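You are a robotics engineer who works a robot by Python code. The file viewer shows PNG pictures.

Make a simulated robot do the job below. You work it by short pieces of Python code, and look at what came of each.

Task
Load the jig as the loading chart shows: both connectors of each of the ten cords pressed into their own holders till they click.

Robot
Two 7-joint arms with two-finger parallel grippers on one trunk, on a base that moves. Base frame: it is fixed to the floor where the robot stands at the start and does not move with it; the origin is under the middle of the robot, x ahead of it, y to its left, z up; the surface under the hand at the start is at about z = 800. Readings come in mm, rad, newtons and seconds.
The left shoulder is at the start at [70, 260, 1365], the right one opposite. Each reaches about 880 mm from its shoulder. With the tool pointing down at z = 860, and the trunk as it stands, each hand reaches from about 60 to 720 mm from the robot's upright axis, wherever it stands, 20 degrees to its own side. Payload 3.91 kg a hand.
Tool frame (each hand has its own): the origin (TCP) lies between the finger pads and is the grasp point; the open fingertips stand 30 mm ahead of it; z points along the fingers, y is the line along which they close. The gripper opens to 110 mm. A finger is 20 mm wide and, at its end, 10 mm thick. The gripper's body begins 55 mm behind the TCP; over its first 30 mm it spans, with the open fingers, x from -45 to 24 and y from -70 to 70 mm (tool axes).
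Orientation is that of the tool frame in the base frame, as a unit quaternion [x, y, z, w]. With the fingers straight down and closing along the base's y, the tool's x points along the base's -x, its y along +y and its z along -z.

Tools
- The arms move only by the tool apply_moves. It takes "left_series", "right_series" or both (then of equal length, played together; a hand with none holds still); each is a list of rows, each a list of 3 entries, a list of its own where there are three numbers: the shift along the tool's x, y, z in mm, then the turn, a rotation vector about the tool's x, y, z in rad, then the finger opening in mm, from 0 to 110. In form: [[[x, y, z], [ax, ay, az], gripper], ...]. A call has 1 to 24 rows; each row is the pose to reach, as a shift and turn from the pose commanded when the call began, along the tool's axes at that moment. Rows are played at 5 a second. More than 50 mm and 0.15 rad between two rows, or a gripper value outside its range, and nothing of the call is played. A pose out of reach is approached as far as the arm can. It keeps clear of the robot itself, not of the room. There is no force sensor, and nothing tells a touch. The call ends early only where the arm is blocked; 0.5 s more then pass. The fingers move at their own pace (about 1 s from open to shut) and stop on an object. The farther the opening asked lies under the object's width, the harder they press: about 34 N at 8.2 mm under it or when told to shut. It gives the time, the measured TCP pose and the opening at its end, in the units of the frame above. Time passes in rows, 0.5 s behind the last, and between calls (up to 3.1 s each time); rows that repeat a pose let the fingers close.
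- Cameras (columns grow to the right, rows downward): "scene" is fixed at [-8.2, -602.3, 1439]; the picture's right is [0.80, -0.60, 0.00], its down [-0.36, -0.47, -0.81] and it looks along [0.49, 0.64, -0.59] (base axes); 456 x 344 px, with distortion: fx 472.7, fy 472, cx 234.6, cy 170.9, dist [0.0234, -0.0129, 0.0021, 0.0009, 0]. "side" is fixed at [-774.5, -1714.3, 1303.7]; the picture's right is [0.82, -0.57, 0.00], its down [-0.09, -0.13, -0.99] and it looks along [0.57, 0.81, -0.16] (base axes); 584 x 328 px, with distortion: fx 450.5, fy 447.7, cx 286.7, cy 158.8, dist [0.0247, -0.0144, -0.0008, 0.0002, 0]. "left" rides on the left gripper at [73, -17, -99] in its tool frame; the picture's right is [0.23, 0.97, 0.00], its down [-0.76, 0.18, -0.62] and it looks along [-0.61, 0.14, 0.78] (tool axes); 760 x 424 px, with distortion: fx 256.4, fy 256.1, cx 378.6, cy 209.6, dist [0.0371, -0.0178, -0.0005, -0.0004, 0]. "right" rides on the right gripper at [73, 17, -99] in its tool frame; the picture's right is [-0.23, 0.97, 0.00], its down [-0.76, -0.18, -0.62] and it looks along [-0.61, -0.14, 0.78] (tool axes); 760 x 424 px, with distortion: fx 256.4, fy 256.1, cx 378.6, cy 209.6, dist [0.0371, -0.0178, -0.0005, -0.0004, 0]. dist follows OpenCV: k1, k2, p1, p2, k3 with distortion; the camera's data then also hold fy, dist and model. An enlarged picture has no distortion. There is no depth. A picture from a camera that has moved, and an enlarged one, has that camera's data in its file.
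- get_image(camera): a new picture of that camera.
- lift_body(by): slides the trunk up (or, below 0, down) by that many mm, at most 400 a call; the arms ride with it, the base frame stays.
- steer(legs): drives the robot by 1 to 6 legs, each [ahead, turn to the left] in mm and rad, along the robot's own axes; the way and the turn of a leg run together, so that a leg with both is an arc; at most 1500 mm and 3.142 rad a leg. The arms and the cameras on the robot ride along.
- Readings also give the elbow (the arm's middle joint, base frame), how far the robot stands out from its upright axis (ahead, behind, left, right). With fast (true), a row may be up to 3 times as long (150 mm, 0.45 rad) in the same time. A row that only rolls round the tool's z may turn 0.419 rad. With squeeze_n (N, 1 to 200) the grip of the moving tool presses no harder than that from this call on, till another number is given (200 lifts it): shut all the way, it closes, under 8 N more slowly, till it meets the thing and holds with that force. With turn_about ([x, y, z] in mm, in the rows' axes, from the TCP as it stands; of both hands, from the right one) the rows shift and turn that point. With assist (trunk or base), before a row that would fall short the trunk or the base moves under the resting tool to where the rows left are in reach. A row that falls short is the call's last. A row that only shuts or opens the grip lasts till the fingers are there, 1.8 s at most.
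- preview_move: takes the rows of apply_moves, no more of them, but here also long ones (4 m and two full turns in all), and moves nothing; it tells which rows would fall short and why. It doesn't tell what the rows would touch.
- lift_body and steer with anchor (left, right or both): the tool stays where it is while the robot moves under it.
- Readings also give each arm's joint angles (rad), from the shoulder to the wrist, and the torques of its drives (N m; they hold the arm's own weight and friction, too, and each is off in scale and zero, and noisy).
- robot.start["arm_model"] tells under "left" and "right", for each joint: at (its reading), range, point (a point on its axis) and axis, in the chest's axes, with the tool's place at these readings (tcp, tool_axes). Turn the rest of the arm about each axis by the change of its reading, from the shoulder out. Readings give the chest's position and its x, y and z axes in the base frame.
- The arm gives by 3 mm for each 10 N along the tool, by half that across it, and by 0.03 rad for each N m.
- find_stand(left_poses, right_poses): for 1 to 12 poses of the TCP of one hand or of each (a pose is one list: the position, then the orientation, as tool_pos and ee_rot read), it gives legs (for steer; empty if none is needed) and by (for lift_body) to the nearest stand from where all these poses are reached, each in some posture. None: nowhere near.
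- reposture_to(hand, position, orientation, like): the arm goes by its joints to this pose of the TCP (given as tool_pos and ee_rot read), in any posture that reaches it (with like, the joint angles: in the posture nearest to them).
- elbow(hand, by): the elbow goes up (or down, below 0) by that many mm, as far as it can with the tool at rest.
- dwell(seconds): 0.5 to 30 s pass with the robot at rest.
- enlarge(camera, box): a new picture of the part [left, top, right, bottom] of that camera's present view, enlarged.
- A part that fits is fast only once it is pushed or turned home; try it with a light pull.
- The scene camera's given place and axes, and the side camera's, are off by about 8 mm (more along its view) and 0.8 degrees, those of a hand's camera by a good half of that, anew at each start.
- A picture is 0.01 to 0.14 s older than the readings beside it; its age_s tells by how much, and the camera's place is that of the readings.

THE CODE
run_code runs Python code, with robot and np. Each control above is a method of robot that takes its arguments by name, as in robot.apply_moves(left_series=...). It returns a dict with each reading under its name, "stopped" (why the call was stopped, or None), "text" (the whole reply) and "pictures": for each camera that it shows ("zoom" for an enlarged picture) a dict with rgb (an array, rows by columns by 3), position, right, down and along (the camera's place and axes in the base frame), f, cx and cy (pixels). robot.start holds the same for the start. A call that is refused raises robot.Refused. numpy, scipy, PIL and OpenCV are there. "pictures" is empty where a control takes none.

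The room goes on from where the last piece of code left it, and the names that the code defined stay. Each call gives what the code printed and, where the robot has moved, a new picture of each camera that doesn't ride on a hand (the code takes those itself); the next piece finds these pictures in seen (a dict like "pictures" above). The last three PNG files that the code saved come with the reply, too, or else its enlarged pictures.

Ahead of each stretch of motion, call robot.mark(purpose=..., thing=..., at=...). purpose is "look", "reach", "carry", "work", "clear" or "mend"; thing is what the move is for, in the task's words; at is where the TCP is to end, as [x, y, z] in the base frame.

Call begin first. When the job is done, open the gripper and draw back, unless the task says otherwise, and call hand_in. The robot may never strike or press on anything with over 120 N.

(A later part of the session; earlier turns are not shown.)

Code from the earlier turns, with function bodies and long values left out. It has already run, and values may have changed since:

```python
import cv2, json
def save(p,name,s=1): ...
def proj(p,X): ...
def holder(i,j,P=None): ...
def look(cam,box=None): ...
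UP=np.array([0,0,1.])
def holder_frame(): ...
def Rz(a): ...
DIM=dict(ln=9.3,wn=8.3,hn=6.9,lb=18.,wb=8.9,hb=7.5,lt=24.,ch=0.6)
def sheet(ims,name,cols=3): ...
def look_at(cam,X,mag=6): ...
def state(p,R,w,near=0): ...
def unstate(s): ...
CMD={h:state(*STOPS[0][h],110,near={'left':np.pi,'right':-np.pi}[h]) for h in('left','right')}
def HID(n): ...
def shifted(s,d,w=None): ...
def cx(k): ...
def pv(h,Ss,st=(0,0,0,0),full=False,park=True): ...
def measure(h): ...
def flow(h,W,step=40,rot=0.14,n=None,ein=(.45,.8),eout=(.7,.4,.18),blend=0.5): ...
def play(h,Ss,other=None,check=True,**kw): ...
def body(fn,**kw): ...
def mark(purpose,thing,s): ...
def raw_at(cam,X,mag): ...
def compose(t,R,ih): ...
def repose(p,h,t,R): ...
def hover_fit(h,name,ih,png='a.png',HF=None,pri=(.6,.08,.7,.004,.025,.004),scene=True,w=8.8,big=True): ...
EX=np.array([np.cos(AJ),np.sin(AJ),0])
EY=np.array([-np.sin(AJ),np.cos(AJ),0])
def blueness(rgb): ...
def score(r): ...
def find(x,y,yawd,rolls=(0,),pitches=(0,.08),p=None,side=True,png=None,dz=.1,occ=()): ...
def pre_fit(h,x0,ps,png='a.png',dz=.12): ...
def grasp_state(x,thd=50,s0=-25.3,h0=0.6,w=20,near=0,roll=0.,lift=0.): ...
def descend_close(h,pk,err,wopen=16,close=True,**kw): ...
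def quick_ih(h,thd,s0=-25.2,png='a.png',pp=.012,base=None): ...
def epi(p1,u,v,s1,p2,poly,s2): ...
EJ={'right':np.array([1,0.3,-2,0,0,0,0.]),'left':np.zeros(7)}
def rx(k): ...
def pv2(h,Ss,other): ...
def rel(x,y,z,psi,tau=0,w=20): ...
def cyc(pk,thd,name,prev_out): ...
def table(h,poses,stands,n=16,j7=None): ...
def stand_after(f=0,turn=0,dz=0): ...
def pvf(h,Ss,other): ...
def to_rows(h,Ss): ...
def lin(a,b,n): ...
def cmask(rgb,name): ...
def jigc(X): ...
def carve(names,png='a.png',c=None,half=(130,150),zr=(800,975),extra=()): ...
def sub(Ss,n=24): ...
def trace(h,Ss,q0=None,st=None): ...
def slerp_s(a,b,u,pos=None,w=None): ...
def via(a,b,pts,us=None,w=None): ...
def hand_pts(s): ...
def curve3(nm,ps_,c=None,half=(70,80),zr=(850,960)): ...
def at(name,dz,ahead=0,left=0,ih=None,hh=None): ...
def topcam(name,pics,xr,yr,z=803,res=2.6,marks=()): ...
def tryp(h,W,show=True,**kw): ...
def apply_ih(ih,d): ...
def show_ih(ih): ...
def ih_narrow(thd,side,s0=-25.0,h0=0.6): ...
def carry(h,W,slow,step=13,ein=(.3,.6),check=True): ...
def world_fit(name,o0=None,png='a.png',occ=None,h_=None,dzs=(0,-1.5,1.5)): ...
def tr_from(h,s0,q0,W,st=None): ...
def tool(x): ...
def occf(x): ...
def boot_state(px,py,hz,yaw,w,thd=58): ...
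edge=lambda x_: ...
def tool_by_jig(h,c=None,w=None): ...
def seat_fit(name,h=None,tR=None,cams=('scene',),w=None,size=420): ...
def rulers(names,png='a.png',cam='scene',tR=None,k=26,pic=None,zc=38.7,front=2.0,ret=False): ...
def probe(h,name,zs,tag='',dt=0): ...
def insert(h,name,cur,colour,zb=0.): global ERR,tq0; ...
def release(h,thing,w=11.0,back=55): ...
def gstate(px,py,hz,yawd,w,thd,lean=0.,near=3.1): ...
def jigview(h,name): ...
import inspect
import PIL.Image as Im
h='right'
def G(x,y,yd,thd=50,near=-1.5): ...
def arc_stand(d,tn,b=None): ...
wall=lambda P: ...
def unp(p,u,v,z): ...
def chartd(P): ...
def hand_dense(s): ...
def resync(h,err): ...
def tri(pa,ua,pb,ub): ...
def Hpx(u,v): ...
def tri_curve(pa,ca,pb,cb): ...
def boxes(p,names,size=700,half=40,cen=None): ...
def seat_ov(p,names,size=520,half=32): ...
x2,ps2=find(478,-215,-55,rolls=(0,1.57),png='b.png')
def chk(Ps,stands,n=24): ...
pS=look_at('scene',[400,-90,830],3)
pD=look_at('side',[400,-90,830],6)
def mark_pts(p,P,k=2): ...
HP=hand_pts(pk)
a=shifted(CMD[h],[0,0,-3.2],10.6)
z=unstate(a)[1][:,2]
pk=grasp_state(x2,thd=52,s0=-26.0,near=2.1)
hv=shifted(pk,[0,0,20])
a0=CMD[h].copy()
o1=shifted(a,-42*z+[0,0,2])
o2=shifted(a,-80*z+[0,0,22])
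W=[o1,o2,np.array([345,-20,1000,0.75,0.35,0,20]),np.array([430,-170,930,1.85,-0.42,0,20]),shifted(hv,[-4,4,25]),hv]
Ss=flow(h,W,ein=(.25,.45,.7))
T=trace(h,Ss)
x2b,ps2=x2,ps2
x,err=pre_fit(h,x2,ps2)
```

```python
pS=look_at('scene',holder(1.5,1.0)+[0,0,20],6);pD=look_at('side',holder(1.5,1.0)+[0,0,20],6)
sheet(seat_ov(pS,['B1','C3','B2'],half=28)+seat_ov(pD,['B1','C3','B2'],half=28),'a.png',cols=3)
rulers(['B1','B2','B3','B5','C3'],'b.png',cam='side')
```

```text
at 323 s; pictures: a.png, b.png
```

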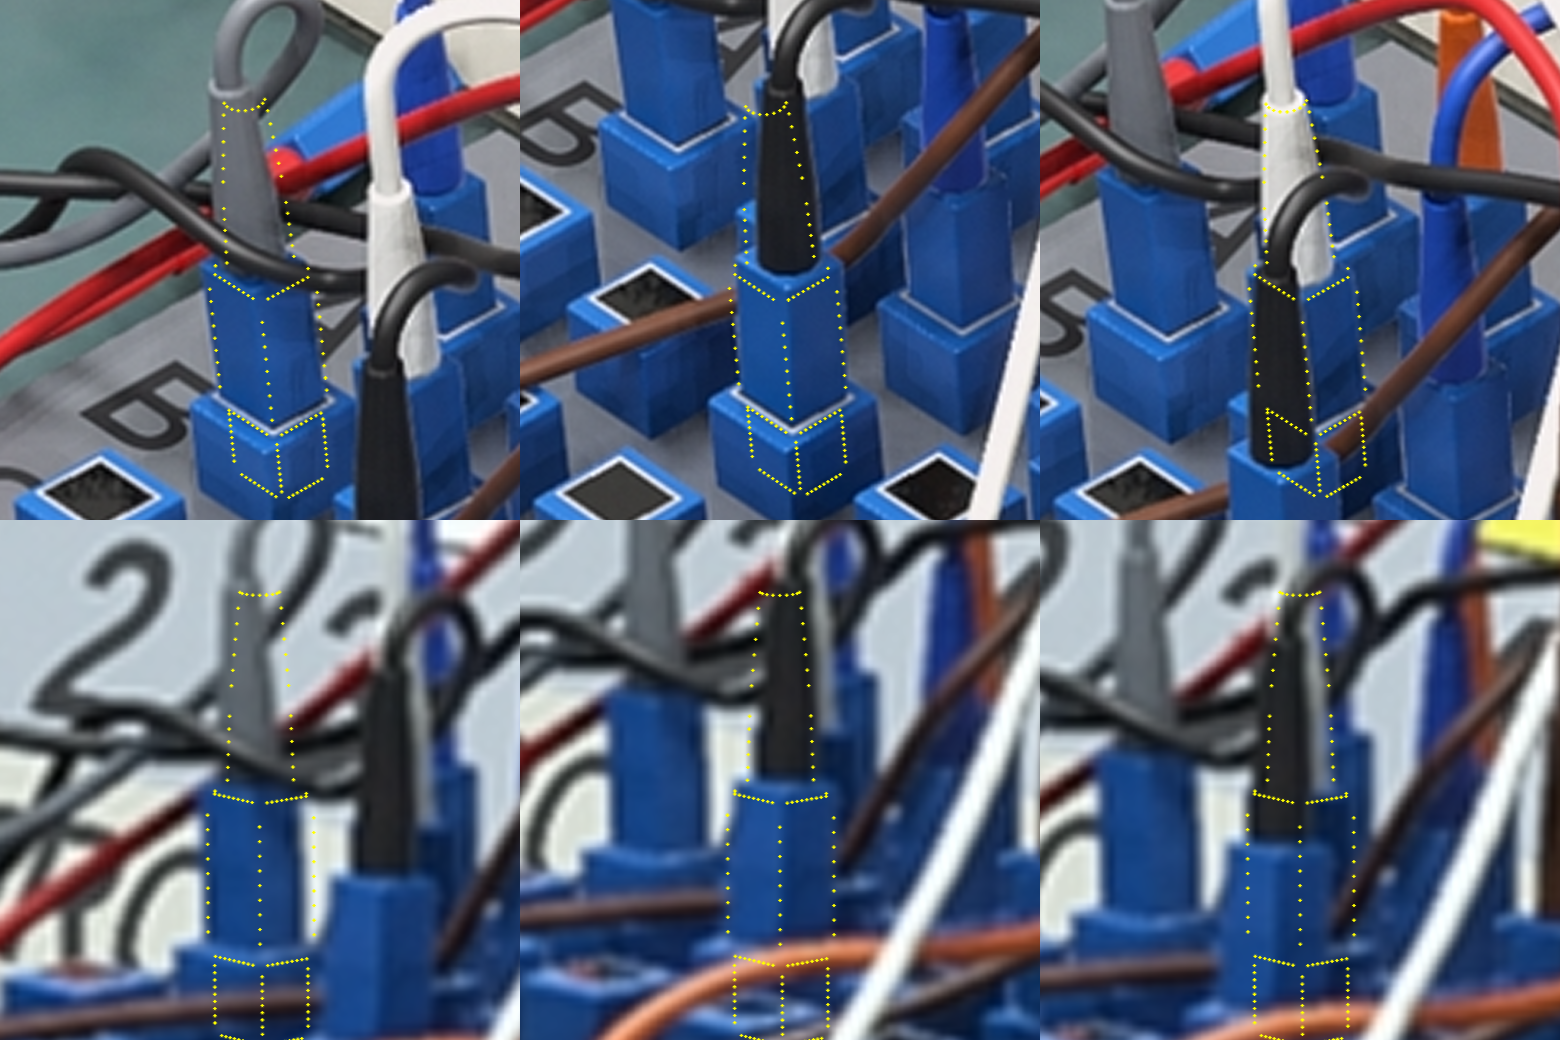

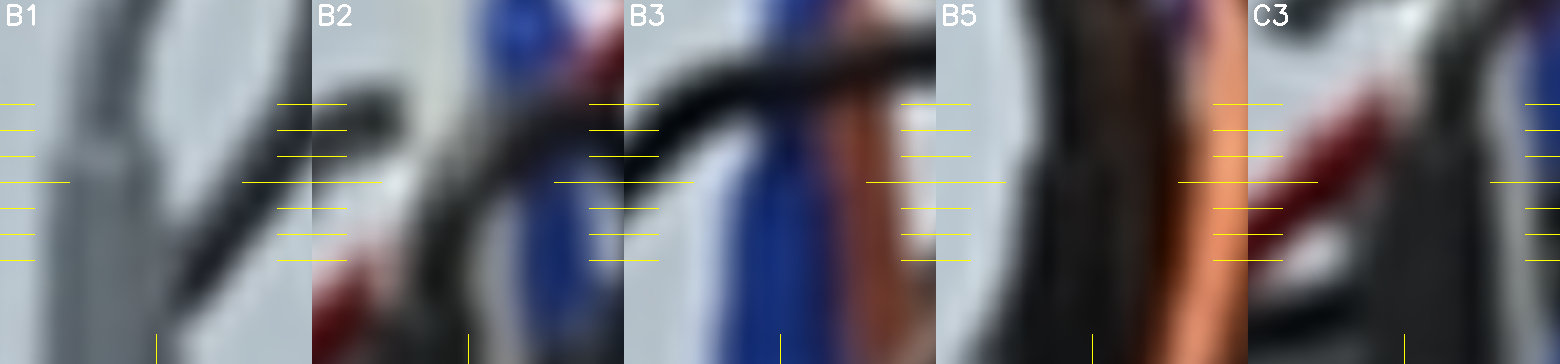

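```python
def bodyview(names,cam='scene',k=22,pic=None,tR=None):
    ims=[];C0=holder_frame()
    for n in names:
        H=holder(*HID(n));X=H+[0,0,8.5];p=pic if pic is not None else look_at(cam,X) if tR is None else repose(raw_at(cam,X,5.5),cam,*tR)
        v=p['position']-X;v/=np.linalg.norm(v);sd=np.cross(UP,v);sd/=np.linalg.norm(sd);up=np.cross(v,sd);g=np.mgrid[-14:14:1/k,-8.5:8.5:1/k];P=X[None]+g[1].reshape(-1,1)*sd-g[0].reshape(-1,1)*up
        uv=proj(p,P).astype(np.float32).reshape(g.shape[1:]+(2,));im=cv2.remap(p['rgb'],uv[...,0],uv[...,1],cv2.INTER_CUBIC)
        im=np.clip((im/255.)**0.75*255,0,255).astype(np.uint8)
        def px(Q):
            d=Q-p['position'];d=d*((X-p['position'])@v)/(d@v)+p['position']-X;return (int((d@sd+8.5)*k),int((14-d@up)*k))
        top=DIM['ln']+DIM['lb']-10.3
        for sx in(-1,1):
            for sy in(-1,1):
                for z,col in((top,(255,255,0)),(0,(255,0,0))): cv2.circle(im,px(H+sx*DIM['hb']/2*EX+sy*DIM['wb']/2*EY+z*UP),3,col,-1)
        cv2.putText(im,n,(4,24),0,.9,(255,255,255),2);ims.append(im)
    return np.hstack(ims)
Im.fromarray(np.vstack([bodyview(['B1','C3','B3','C5']),bodyview(['B1','C3','B3','C5'],'side')])).save('a.png')
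```

```text
at 323 s; pictures: a.png
```

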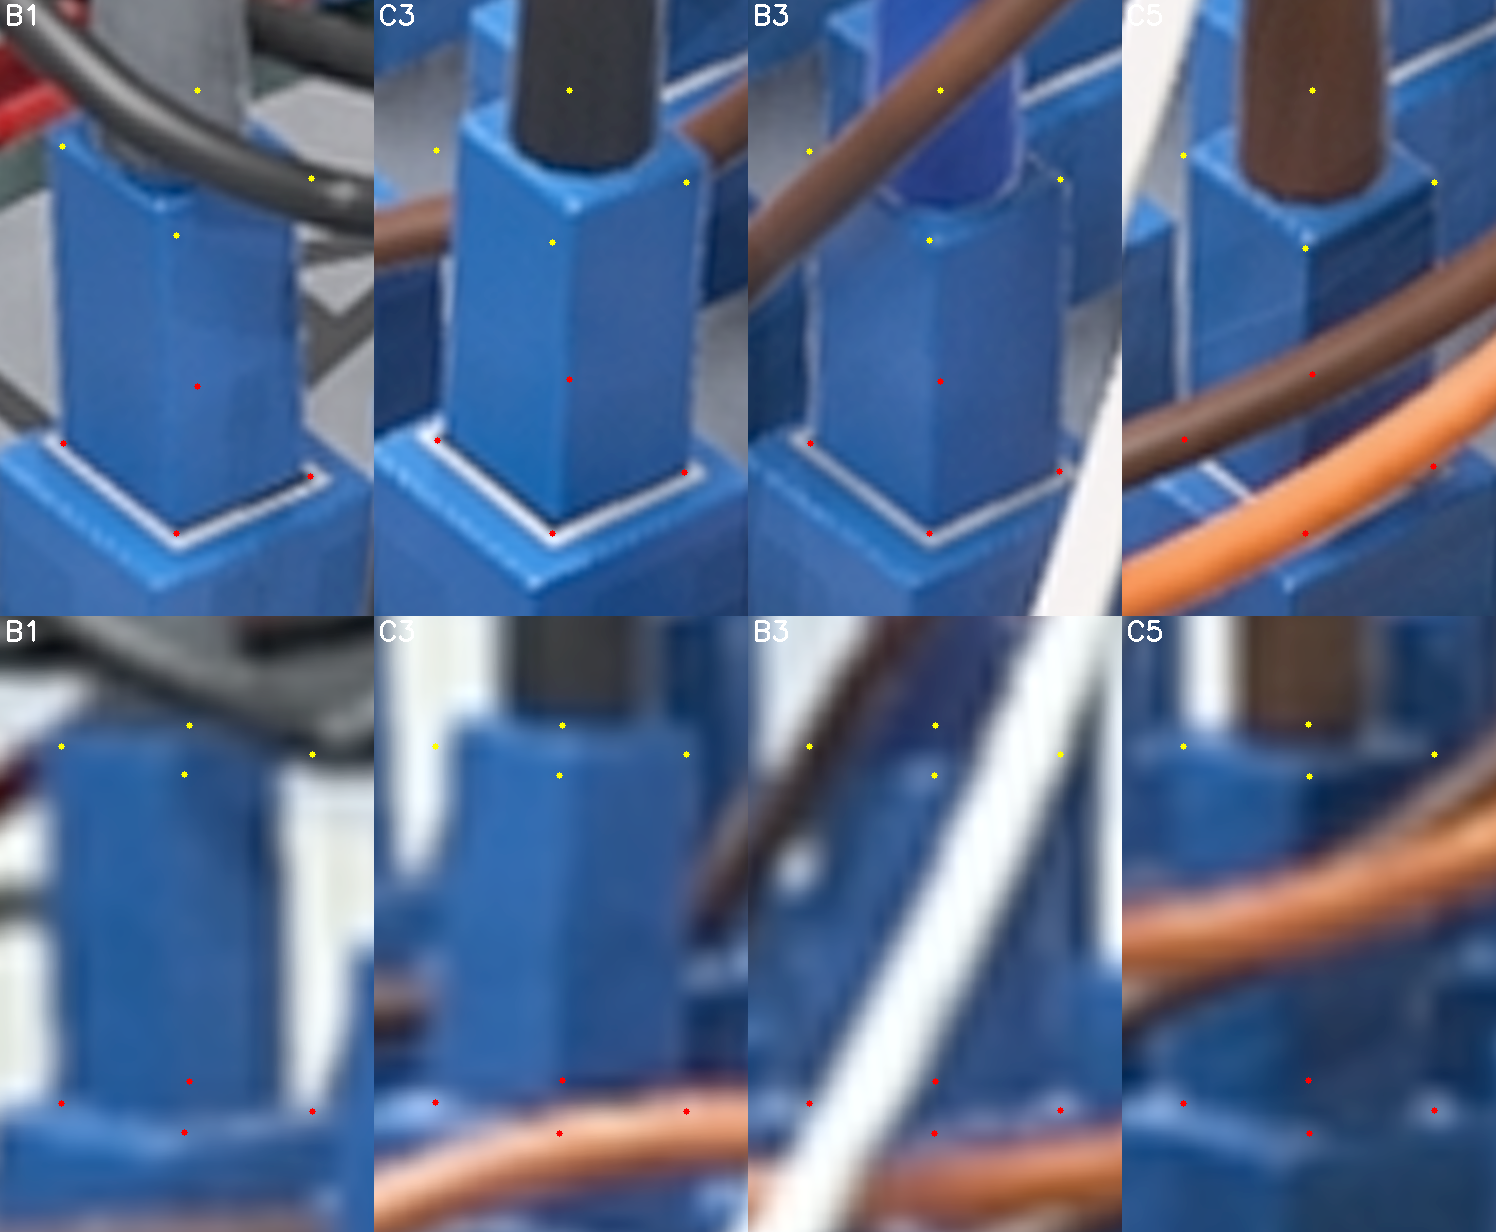

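```python
pk=grasp_state(x,thd=52,s0=-26.0,near=2.1)
r=descend_close(h,pk,err)
IH=quick_ih(h,52,s0=-26.0,png='a.png',base=ih_narrow(52,-1,-26.0,0.6))
```

```text
Traceback (most recent call last):
  File "code207", line 2, in <module>
    r=descend_close(h,pk,err)
  File "code56", line 12, in descend_close
    return play(h,Ss,**kw)
  File "code23", line 33, in play
    if 'every row' not in t: raise RuntimeError(t)
                             ^^^^^^^^^^^^^^^^^^^^^
RuntimeError: right hand would fall short: row 3, 4, 5 (row 3: joint 3 at its end (1 is at the shoulder); short by 6.0 mm and 0.0 rad; another posture of the arm reaches the last pose; with assist the robot looks for a place from which the rows are in reach)
at 323 s; pictures: scene, side
```

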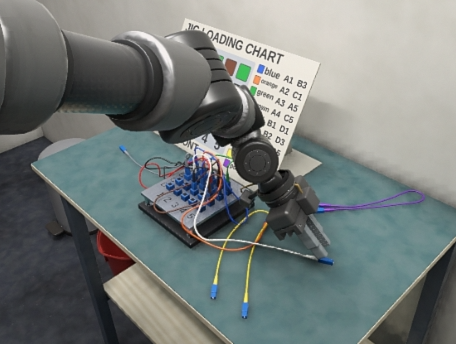

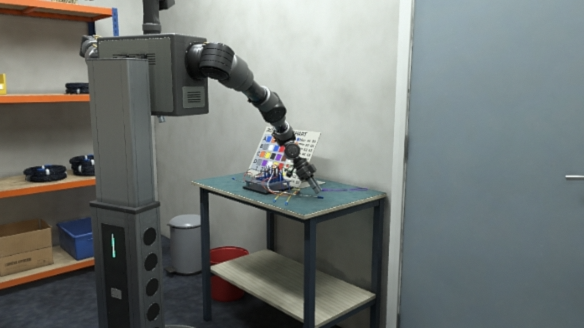

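```python
r=body(robot.lift_body,by=-45,anchor='right');print(r['right_joint angles'])
x,err=pre_fit(h,x,ps2)
```

```text
base [-259.7, -122.4, 0.485] chest [-256.7, -121.3, 1338.3] None
[1.279, 0.215, -2.201, 0.754, -1.234, -0.269, -2.515]
conn [ 481.85 -217.89] yaw -57.0 dz 0.1 pitch 0.7 roll 89.5 tool corr [-0.62 -2.55  0.08] [126, 158] 0.4
err [ 0.58 -0.86  1.14] [0.006, 0.002, -0.0048]
at 324 s; pictures: scene, side, a.png
```

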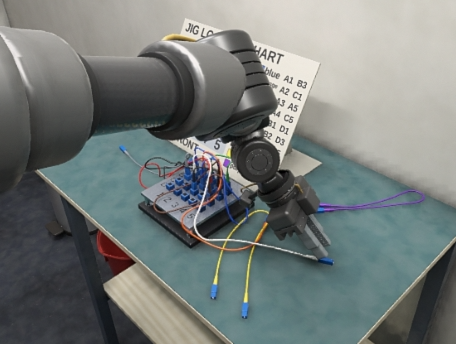

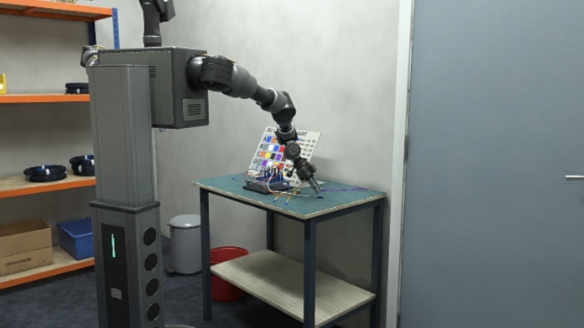

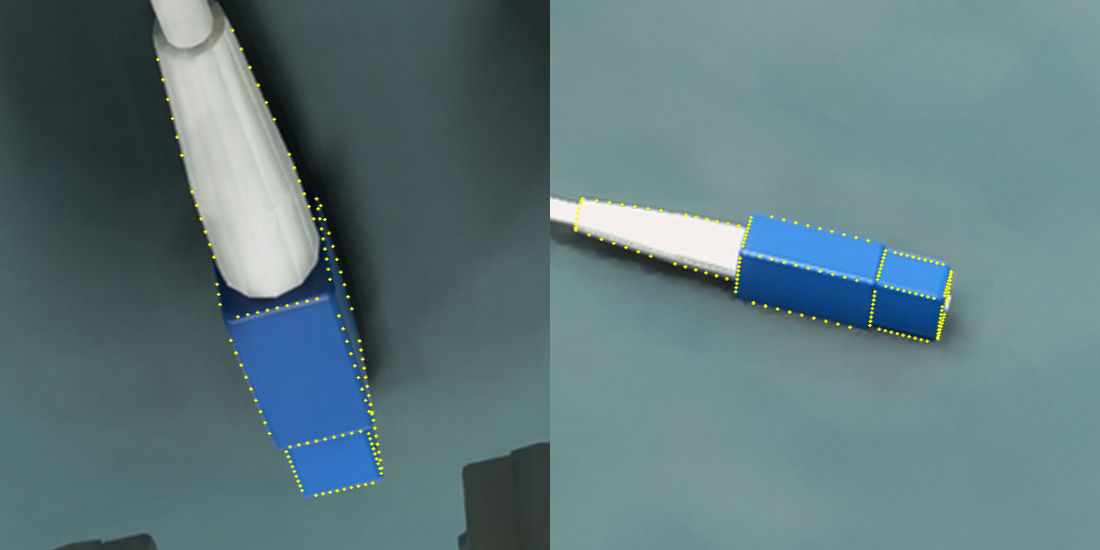

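```python
pk=grasp_state(x,thd=52,s0=-26.0,near=2.1)
r=descend_close(h,pk,err)
IH=quick_ih(h,52,s0=-26.0,png='a.png',base=ih_narrow(52,-1,-26.0,0.6))
print(np.round(at('D3',5),2))
```

```text
t=326.1 right tip [ 471.28 -200.74  806.09] err [-0.15  1.13  0.57] [0.0025, 0.0021, -0.001] w 6.6 q [ 1.21  0.14 -2.23  0.56 -1.2  -0.22 -2.57] chest 1338.3
in hand [45] 0.23 slant 53.14 deg, finger corner s -27.51 h 0.51, nose y -0.02, yaw -0.05 roll 0.00
[344.56  54.27 881.71   1.7    0.93  -0.     0.  ]
at 326 s; pictures: scene, side, a.png
```

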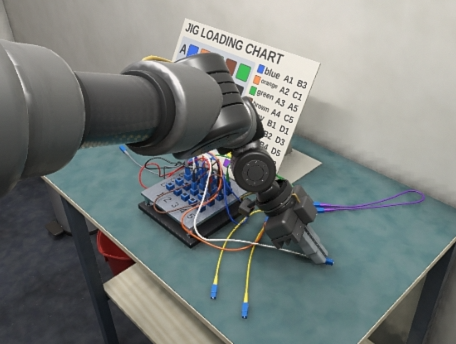

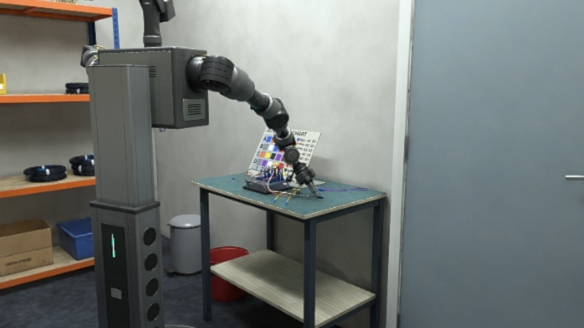

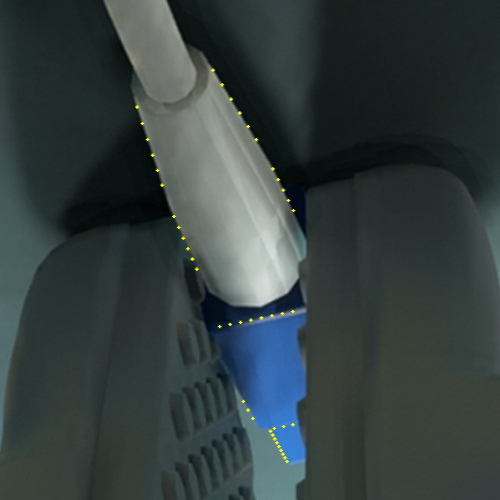

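```python
EJ['right']=[0.7,0,1.0]
a=CMD[h].copy()
W=[shifted(a,[-3,4,28]),np.array([425,-165,905,2.08,-0.25,0,0]),np.array([335,-115,985,1.9,0.4,0,0]),np.array([312,-15,985,1.74,0.85,0,0]),at('D3',42,-6,-8)]
Ss=tryp(h,W,ein=(.3,.6))
mark('carry','white connector to D3',at('D3',5))
r=play(h,Ss)
save(look_at('scene',[370,20,880],3),'a.png',2);save(look('right'),'b.png',2);save(look_at('side',[370,20,880],5),'c.png',2)
```

```text
17 ok q3 max -1.48 j5 min -1.31 j6 min -0.25 j2 min 0.16 end [ 1.04  0.69 -1.49  1.44 -0.48  0.18 -2.19]
t=329.9 right tip [340.22  48.63 921.15] err [1.1  1.95 2.04] [0.0028, 0.0006, -0.0048] w 6.6 q [ 1.09  0.7  -1.55  1.46 -0.44  0.18 -2.15] chest 1330.9
at 330 s; pictures: scene, side, a.png, b.png, c.png
```

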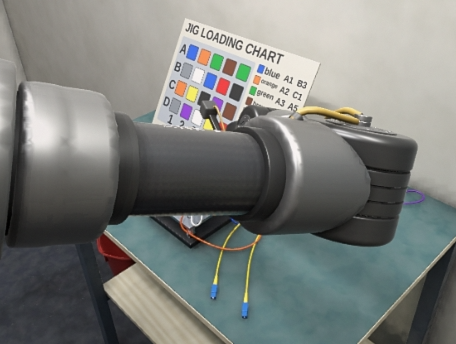

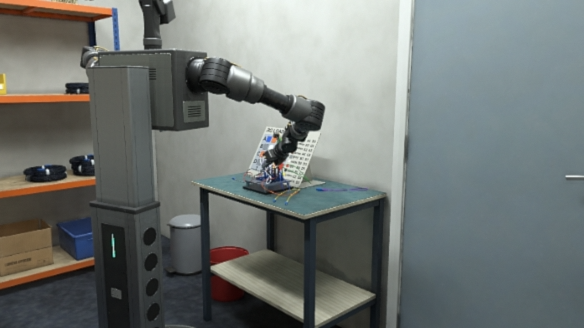

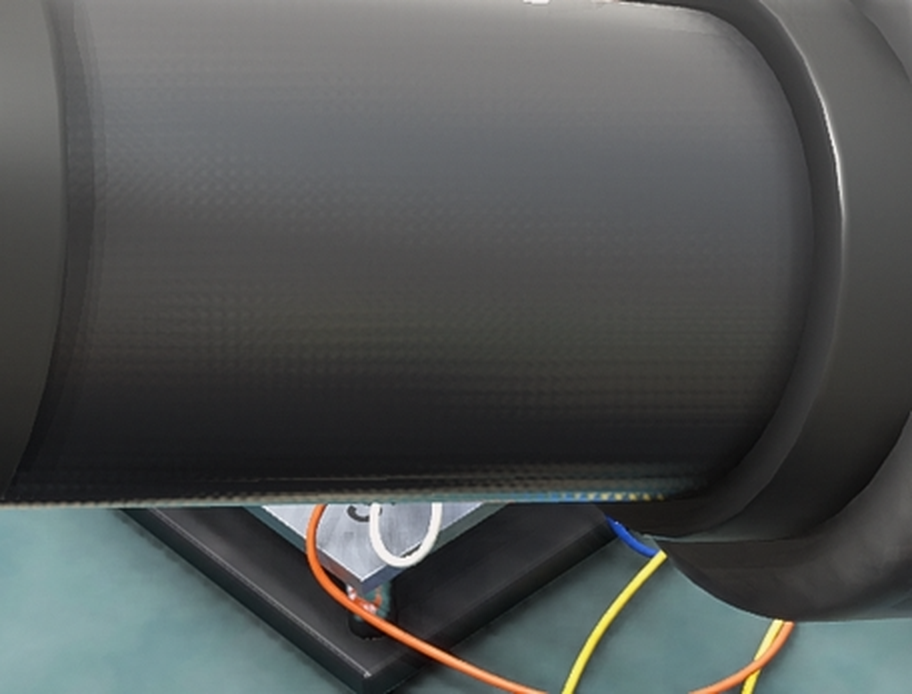

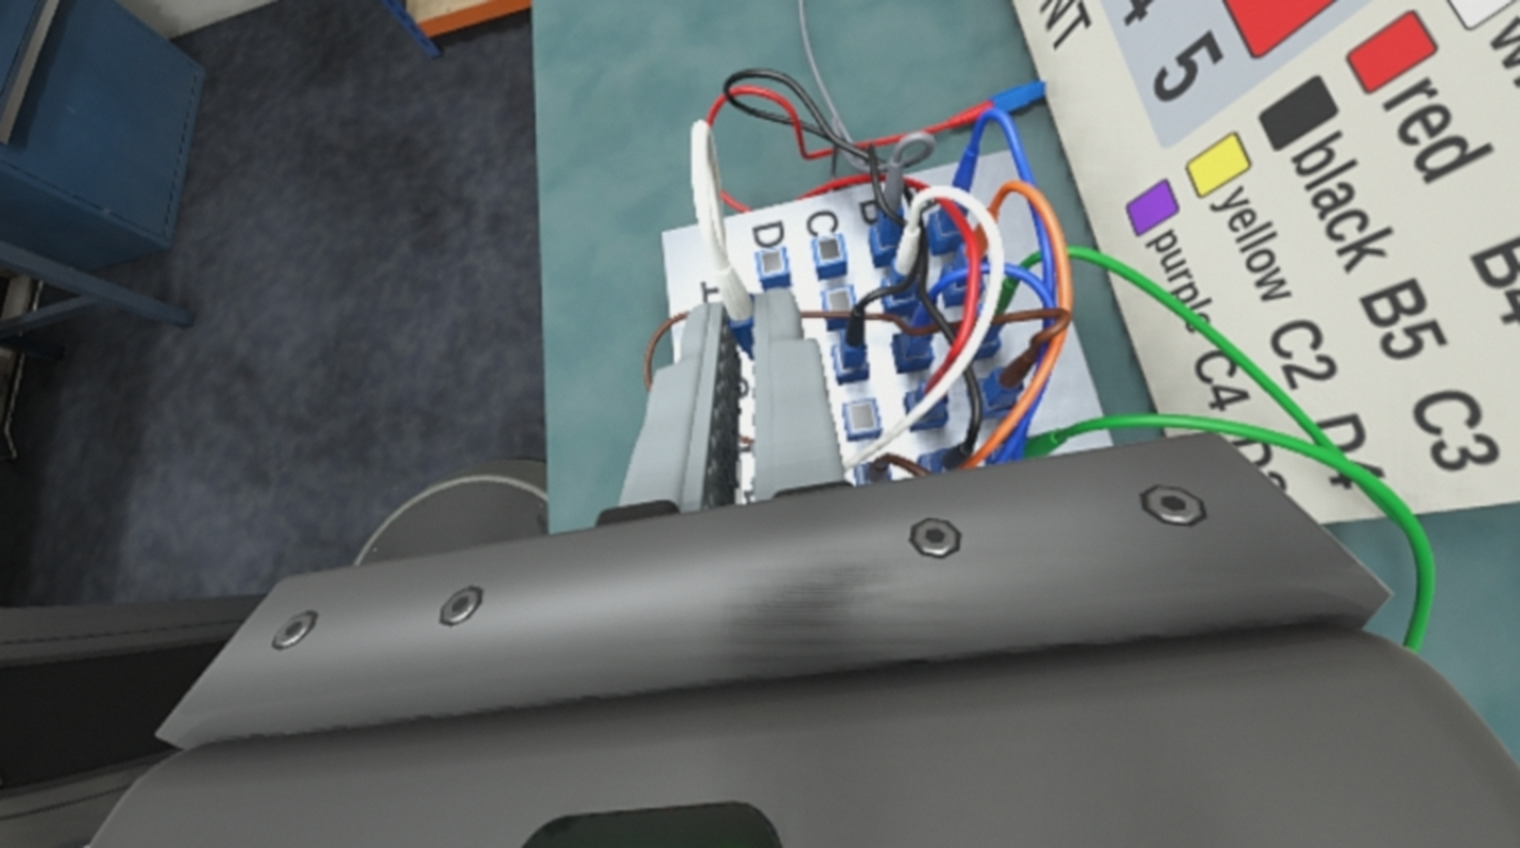

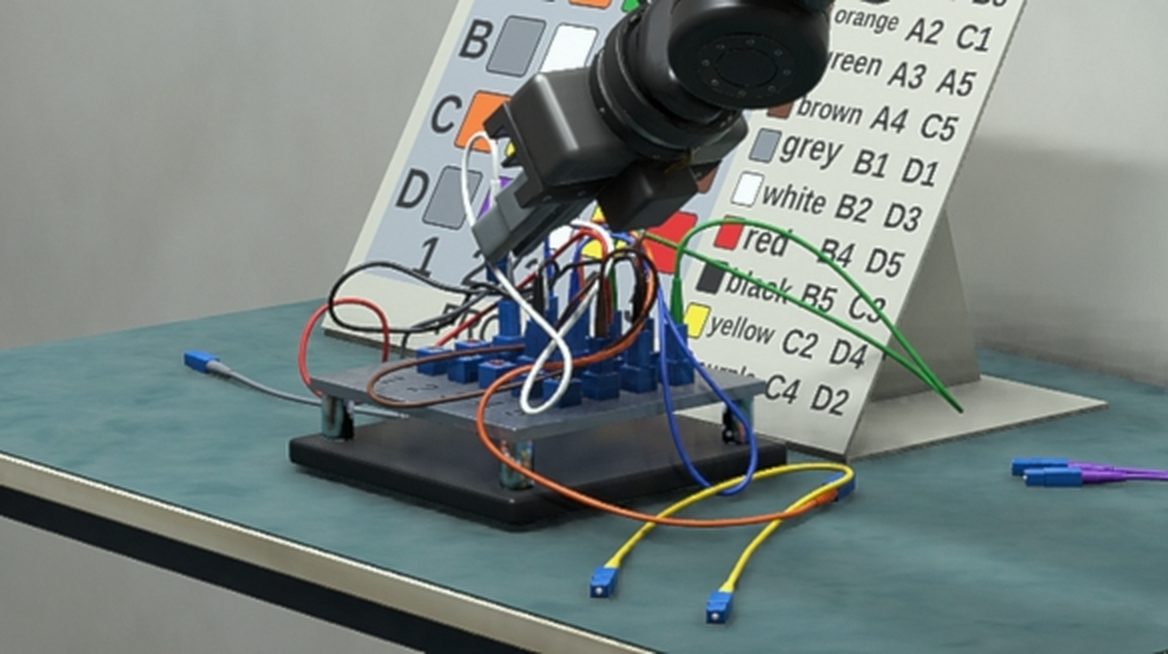

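```python
(tj,Rj),bj=tool_by_jig(h,c=holder(2,2));print(np.round(bj[0],3),bj[1],bj[2])
pH=repose(raw_at(h,holder(3,2.3)+[0,0,25],3),h,tj,Rj);pD=look_at('side',holder(3,2.3)+[0,0,25],6)
P=np.array([holder(i,j) for i in(2,3) for j in range(5)]+[compose(tj,Rj,IH)[0]])
Im.fromarray(mark_pts(pH,P)).save('a.png');Im.fromarray(mark_pts(pD,P,3)[150:900,400:1400]).save('b.png')
pL=look('left');save(pL,'c.png',1)
```

```text
[-0.35 -1.   -0.69 -0.    0.   -0.  ] [52] 0.36844890621311865
at 330 s; pictures: a.png, b.png, c.png
```

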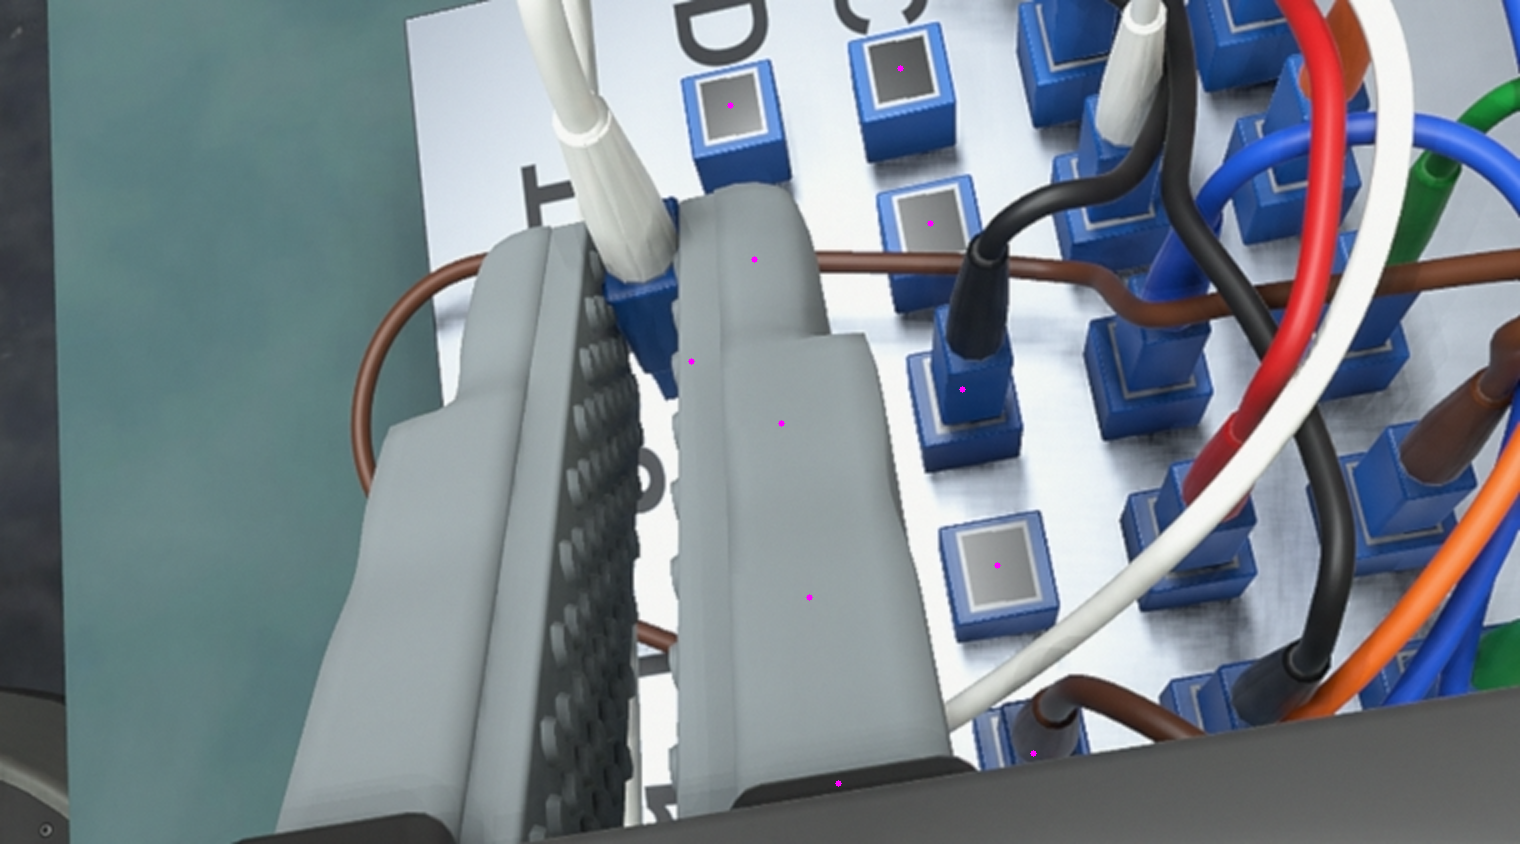

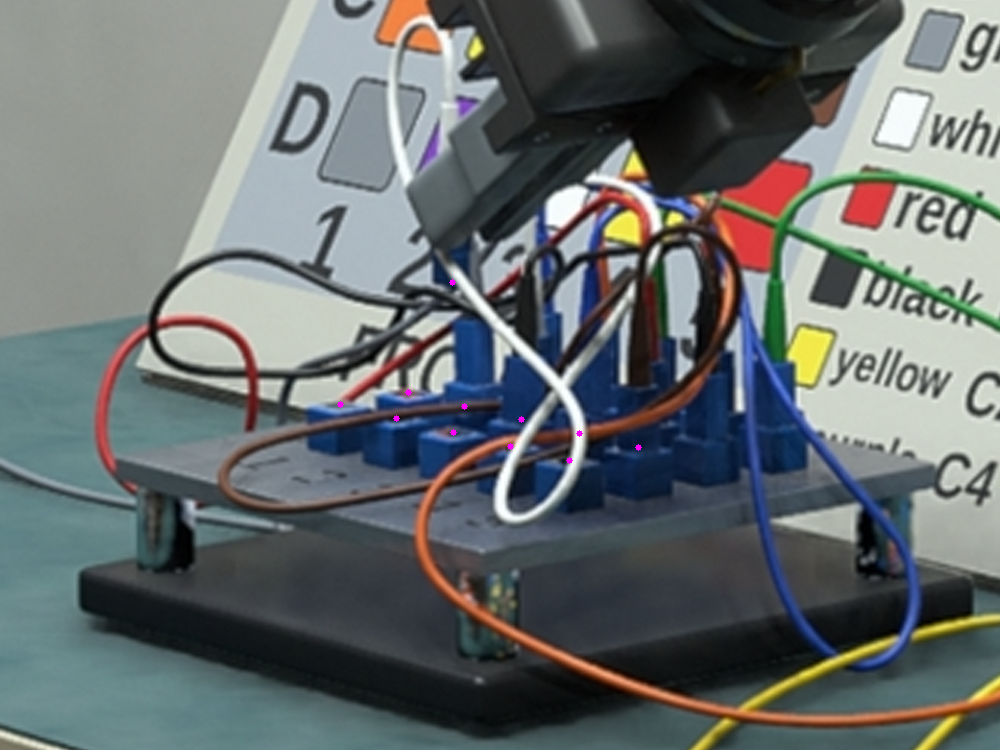

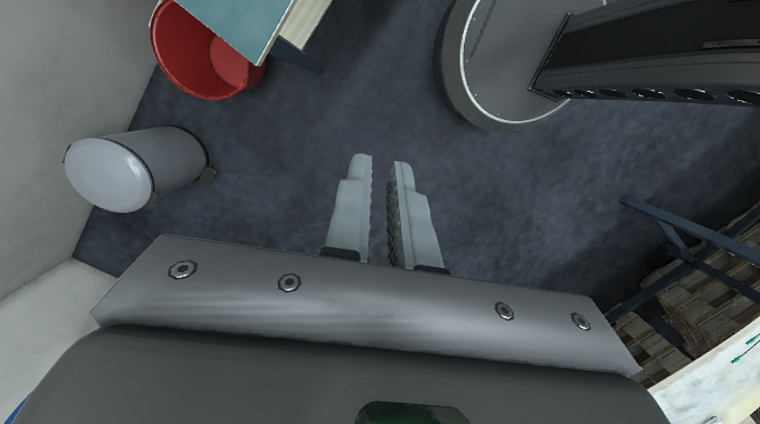

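```python
e=state(tj,Rj,0,CMD[h][3])-CMD[h];EJ['right']=e[:3].tolist();print(e)
def yawed(s,dpsi,ih=None):
    ih=ih or IH;t,R=unstate(s);o=compose(t,R,ih)[0];M=Rz(dpsi);return state(o+M@(t-o),M@R,s[6],s[3]+dpsi)
mark('carry','white connector to D3',at('D3',5))
W=[yawed(at('D3',42,-2,-6),0.3),yawed(at('D3',34,0,-4),0.62)]
Ss=tryp(h,W,ein=(.5,),eout=(.7,.4))
r=play(h,Ss)
t0,R0_=measure(h);pH=repose(raw_at(h,holder(3,2.3)+[0,0,25],2.5),h,t0,R0_);pD=look_at('side',holder(3,2.3)+[0,0,25],6)
P=np.array([holder(i,j) for i in(2,3) for j in range(5)]+[compose(t0,R0_,IH)[0]])
Im.fromarray(mark_pts(pH,P)).save('a.png');Im.fromarray(mark_pts(pD,P,3)[150:900,400:1400]).save('b.png')
```

```text
[ 0.73  0.86  1.36  0.    0.   -0.    0.  ]
6 ok q3 max -1.57 j5 min -0.64 j6 min 0.27 j2 min 0.31 end [ 1.3   0.31 -2.01  0.69 -0.62  1.09 -2.63]
t=331.9 right tip [345.38  52.9  911.93] err [-0.3   1.79  1.17] [-0.0001, -0.0041, -0.0075] w 6.6 q [ 1.31  0.32 -2.01  0.72 -0.6   1.07 -2.61] chest 1330.9
at 332 s; pictures: scene, side, a.png, b.png
```

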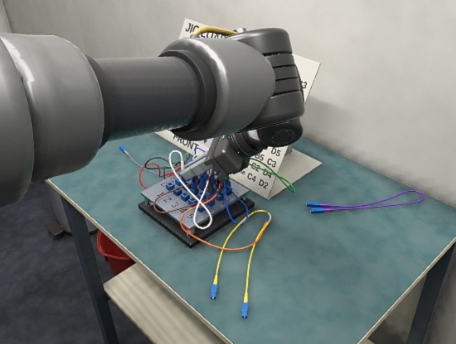

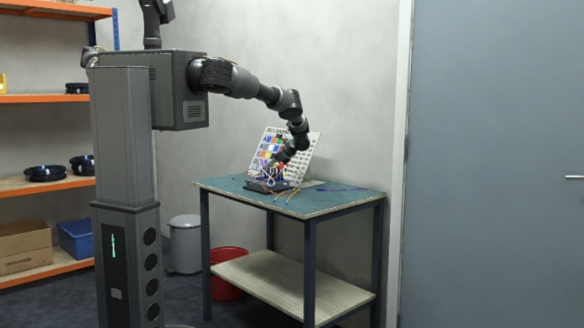

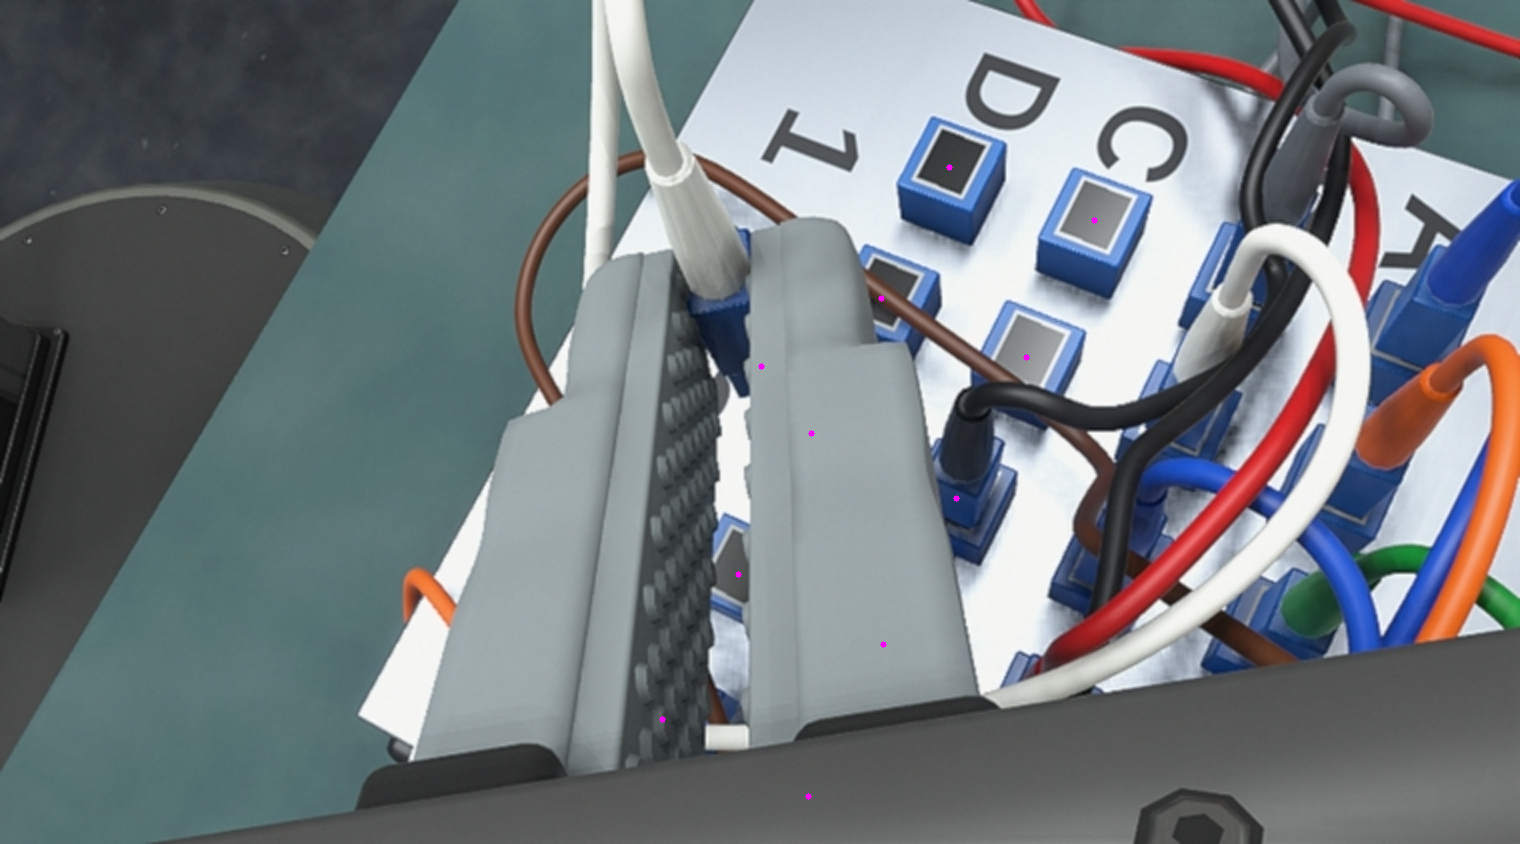

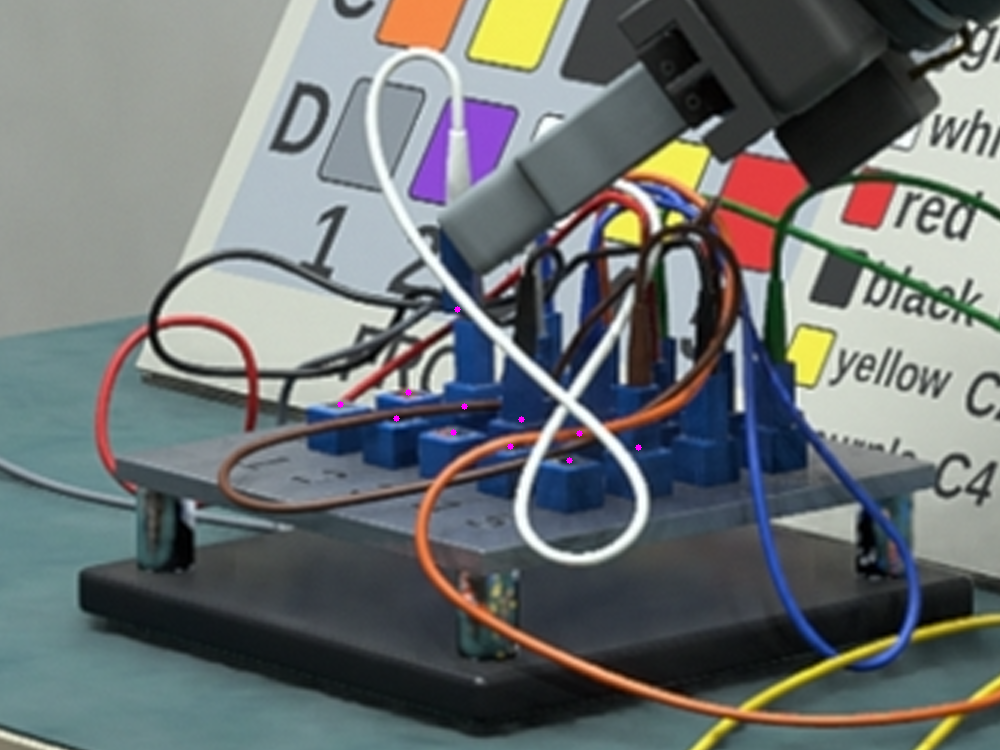

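```python
W=[yawed(at('D3',18,-3,-1),0.58),yawed(at('D3',8,-4,0),0.36),yawed(at('D3',5.5,-3,0),0.0),at('D3',5.5)]
Ss=tryp(h,W,step=13,ein=(.5,),eout=(.7,.4,.25))
r=play(h,Ss)
IH,cur=hover_fit(h,'D3',IH,scene=False)
t0,R0_=unstate(cur);pD=look_at('side',holder(3,2.3)+[0,0,25],6)
P=np.array([holder(i,j) for i in(2,3) for j in range(5)]+[compose(t0,R0_,IH)[0]])
Im.fromarray(mark_pts(pD,P,3)[150:900,400:1400]).save('c.png')
```

```text
8 ok q3 max -1.48 j5 min -0.61 j6 min 0.22 j2 min 0.31 end [ 1.    0.63 -1.48  1.32 -0.46  0.22 -2.25]
t=333.8 right tip [344.52  57.34 883.11] err [0.52 2.82 0.85] [-0.0016, 0.003, -0.004] w 6.6 q [ 1.02  0.63 -1.53  1.33 -0.43  0.22 -2.22] chest 1330.9
tool corr [-0.49 -1.86 -0.38] [0.0007, 0.0002, 0.0023] [51, 16] 0.33
in hand d [ 0.39  0.06 -0.33] [-0.0, -0.002, -0.006] depth 0.06 [44, 62] 0.3 slant 53.05 deg, finger corner s -27.89 h 0.83, nose y -0.20, yaw -0.39 roll 0.01
NOSE from D3 ahead -0.79 left 0.64 up 4.18 | tilt about ahead 0.005 left 0.002 up 0.001
at 334 s; pictures: scene, side, a.png, b.png, c.png
```

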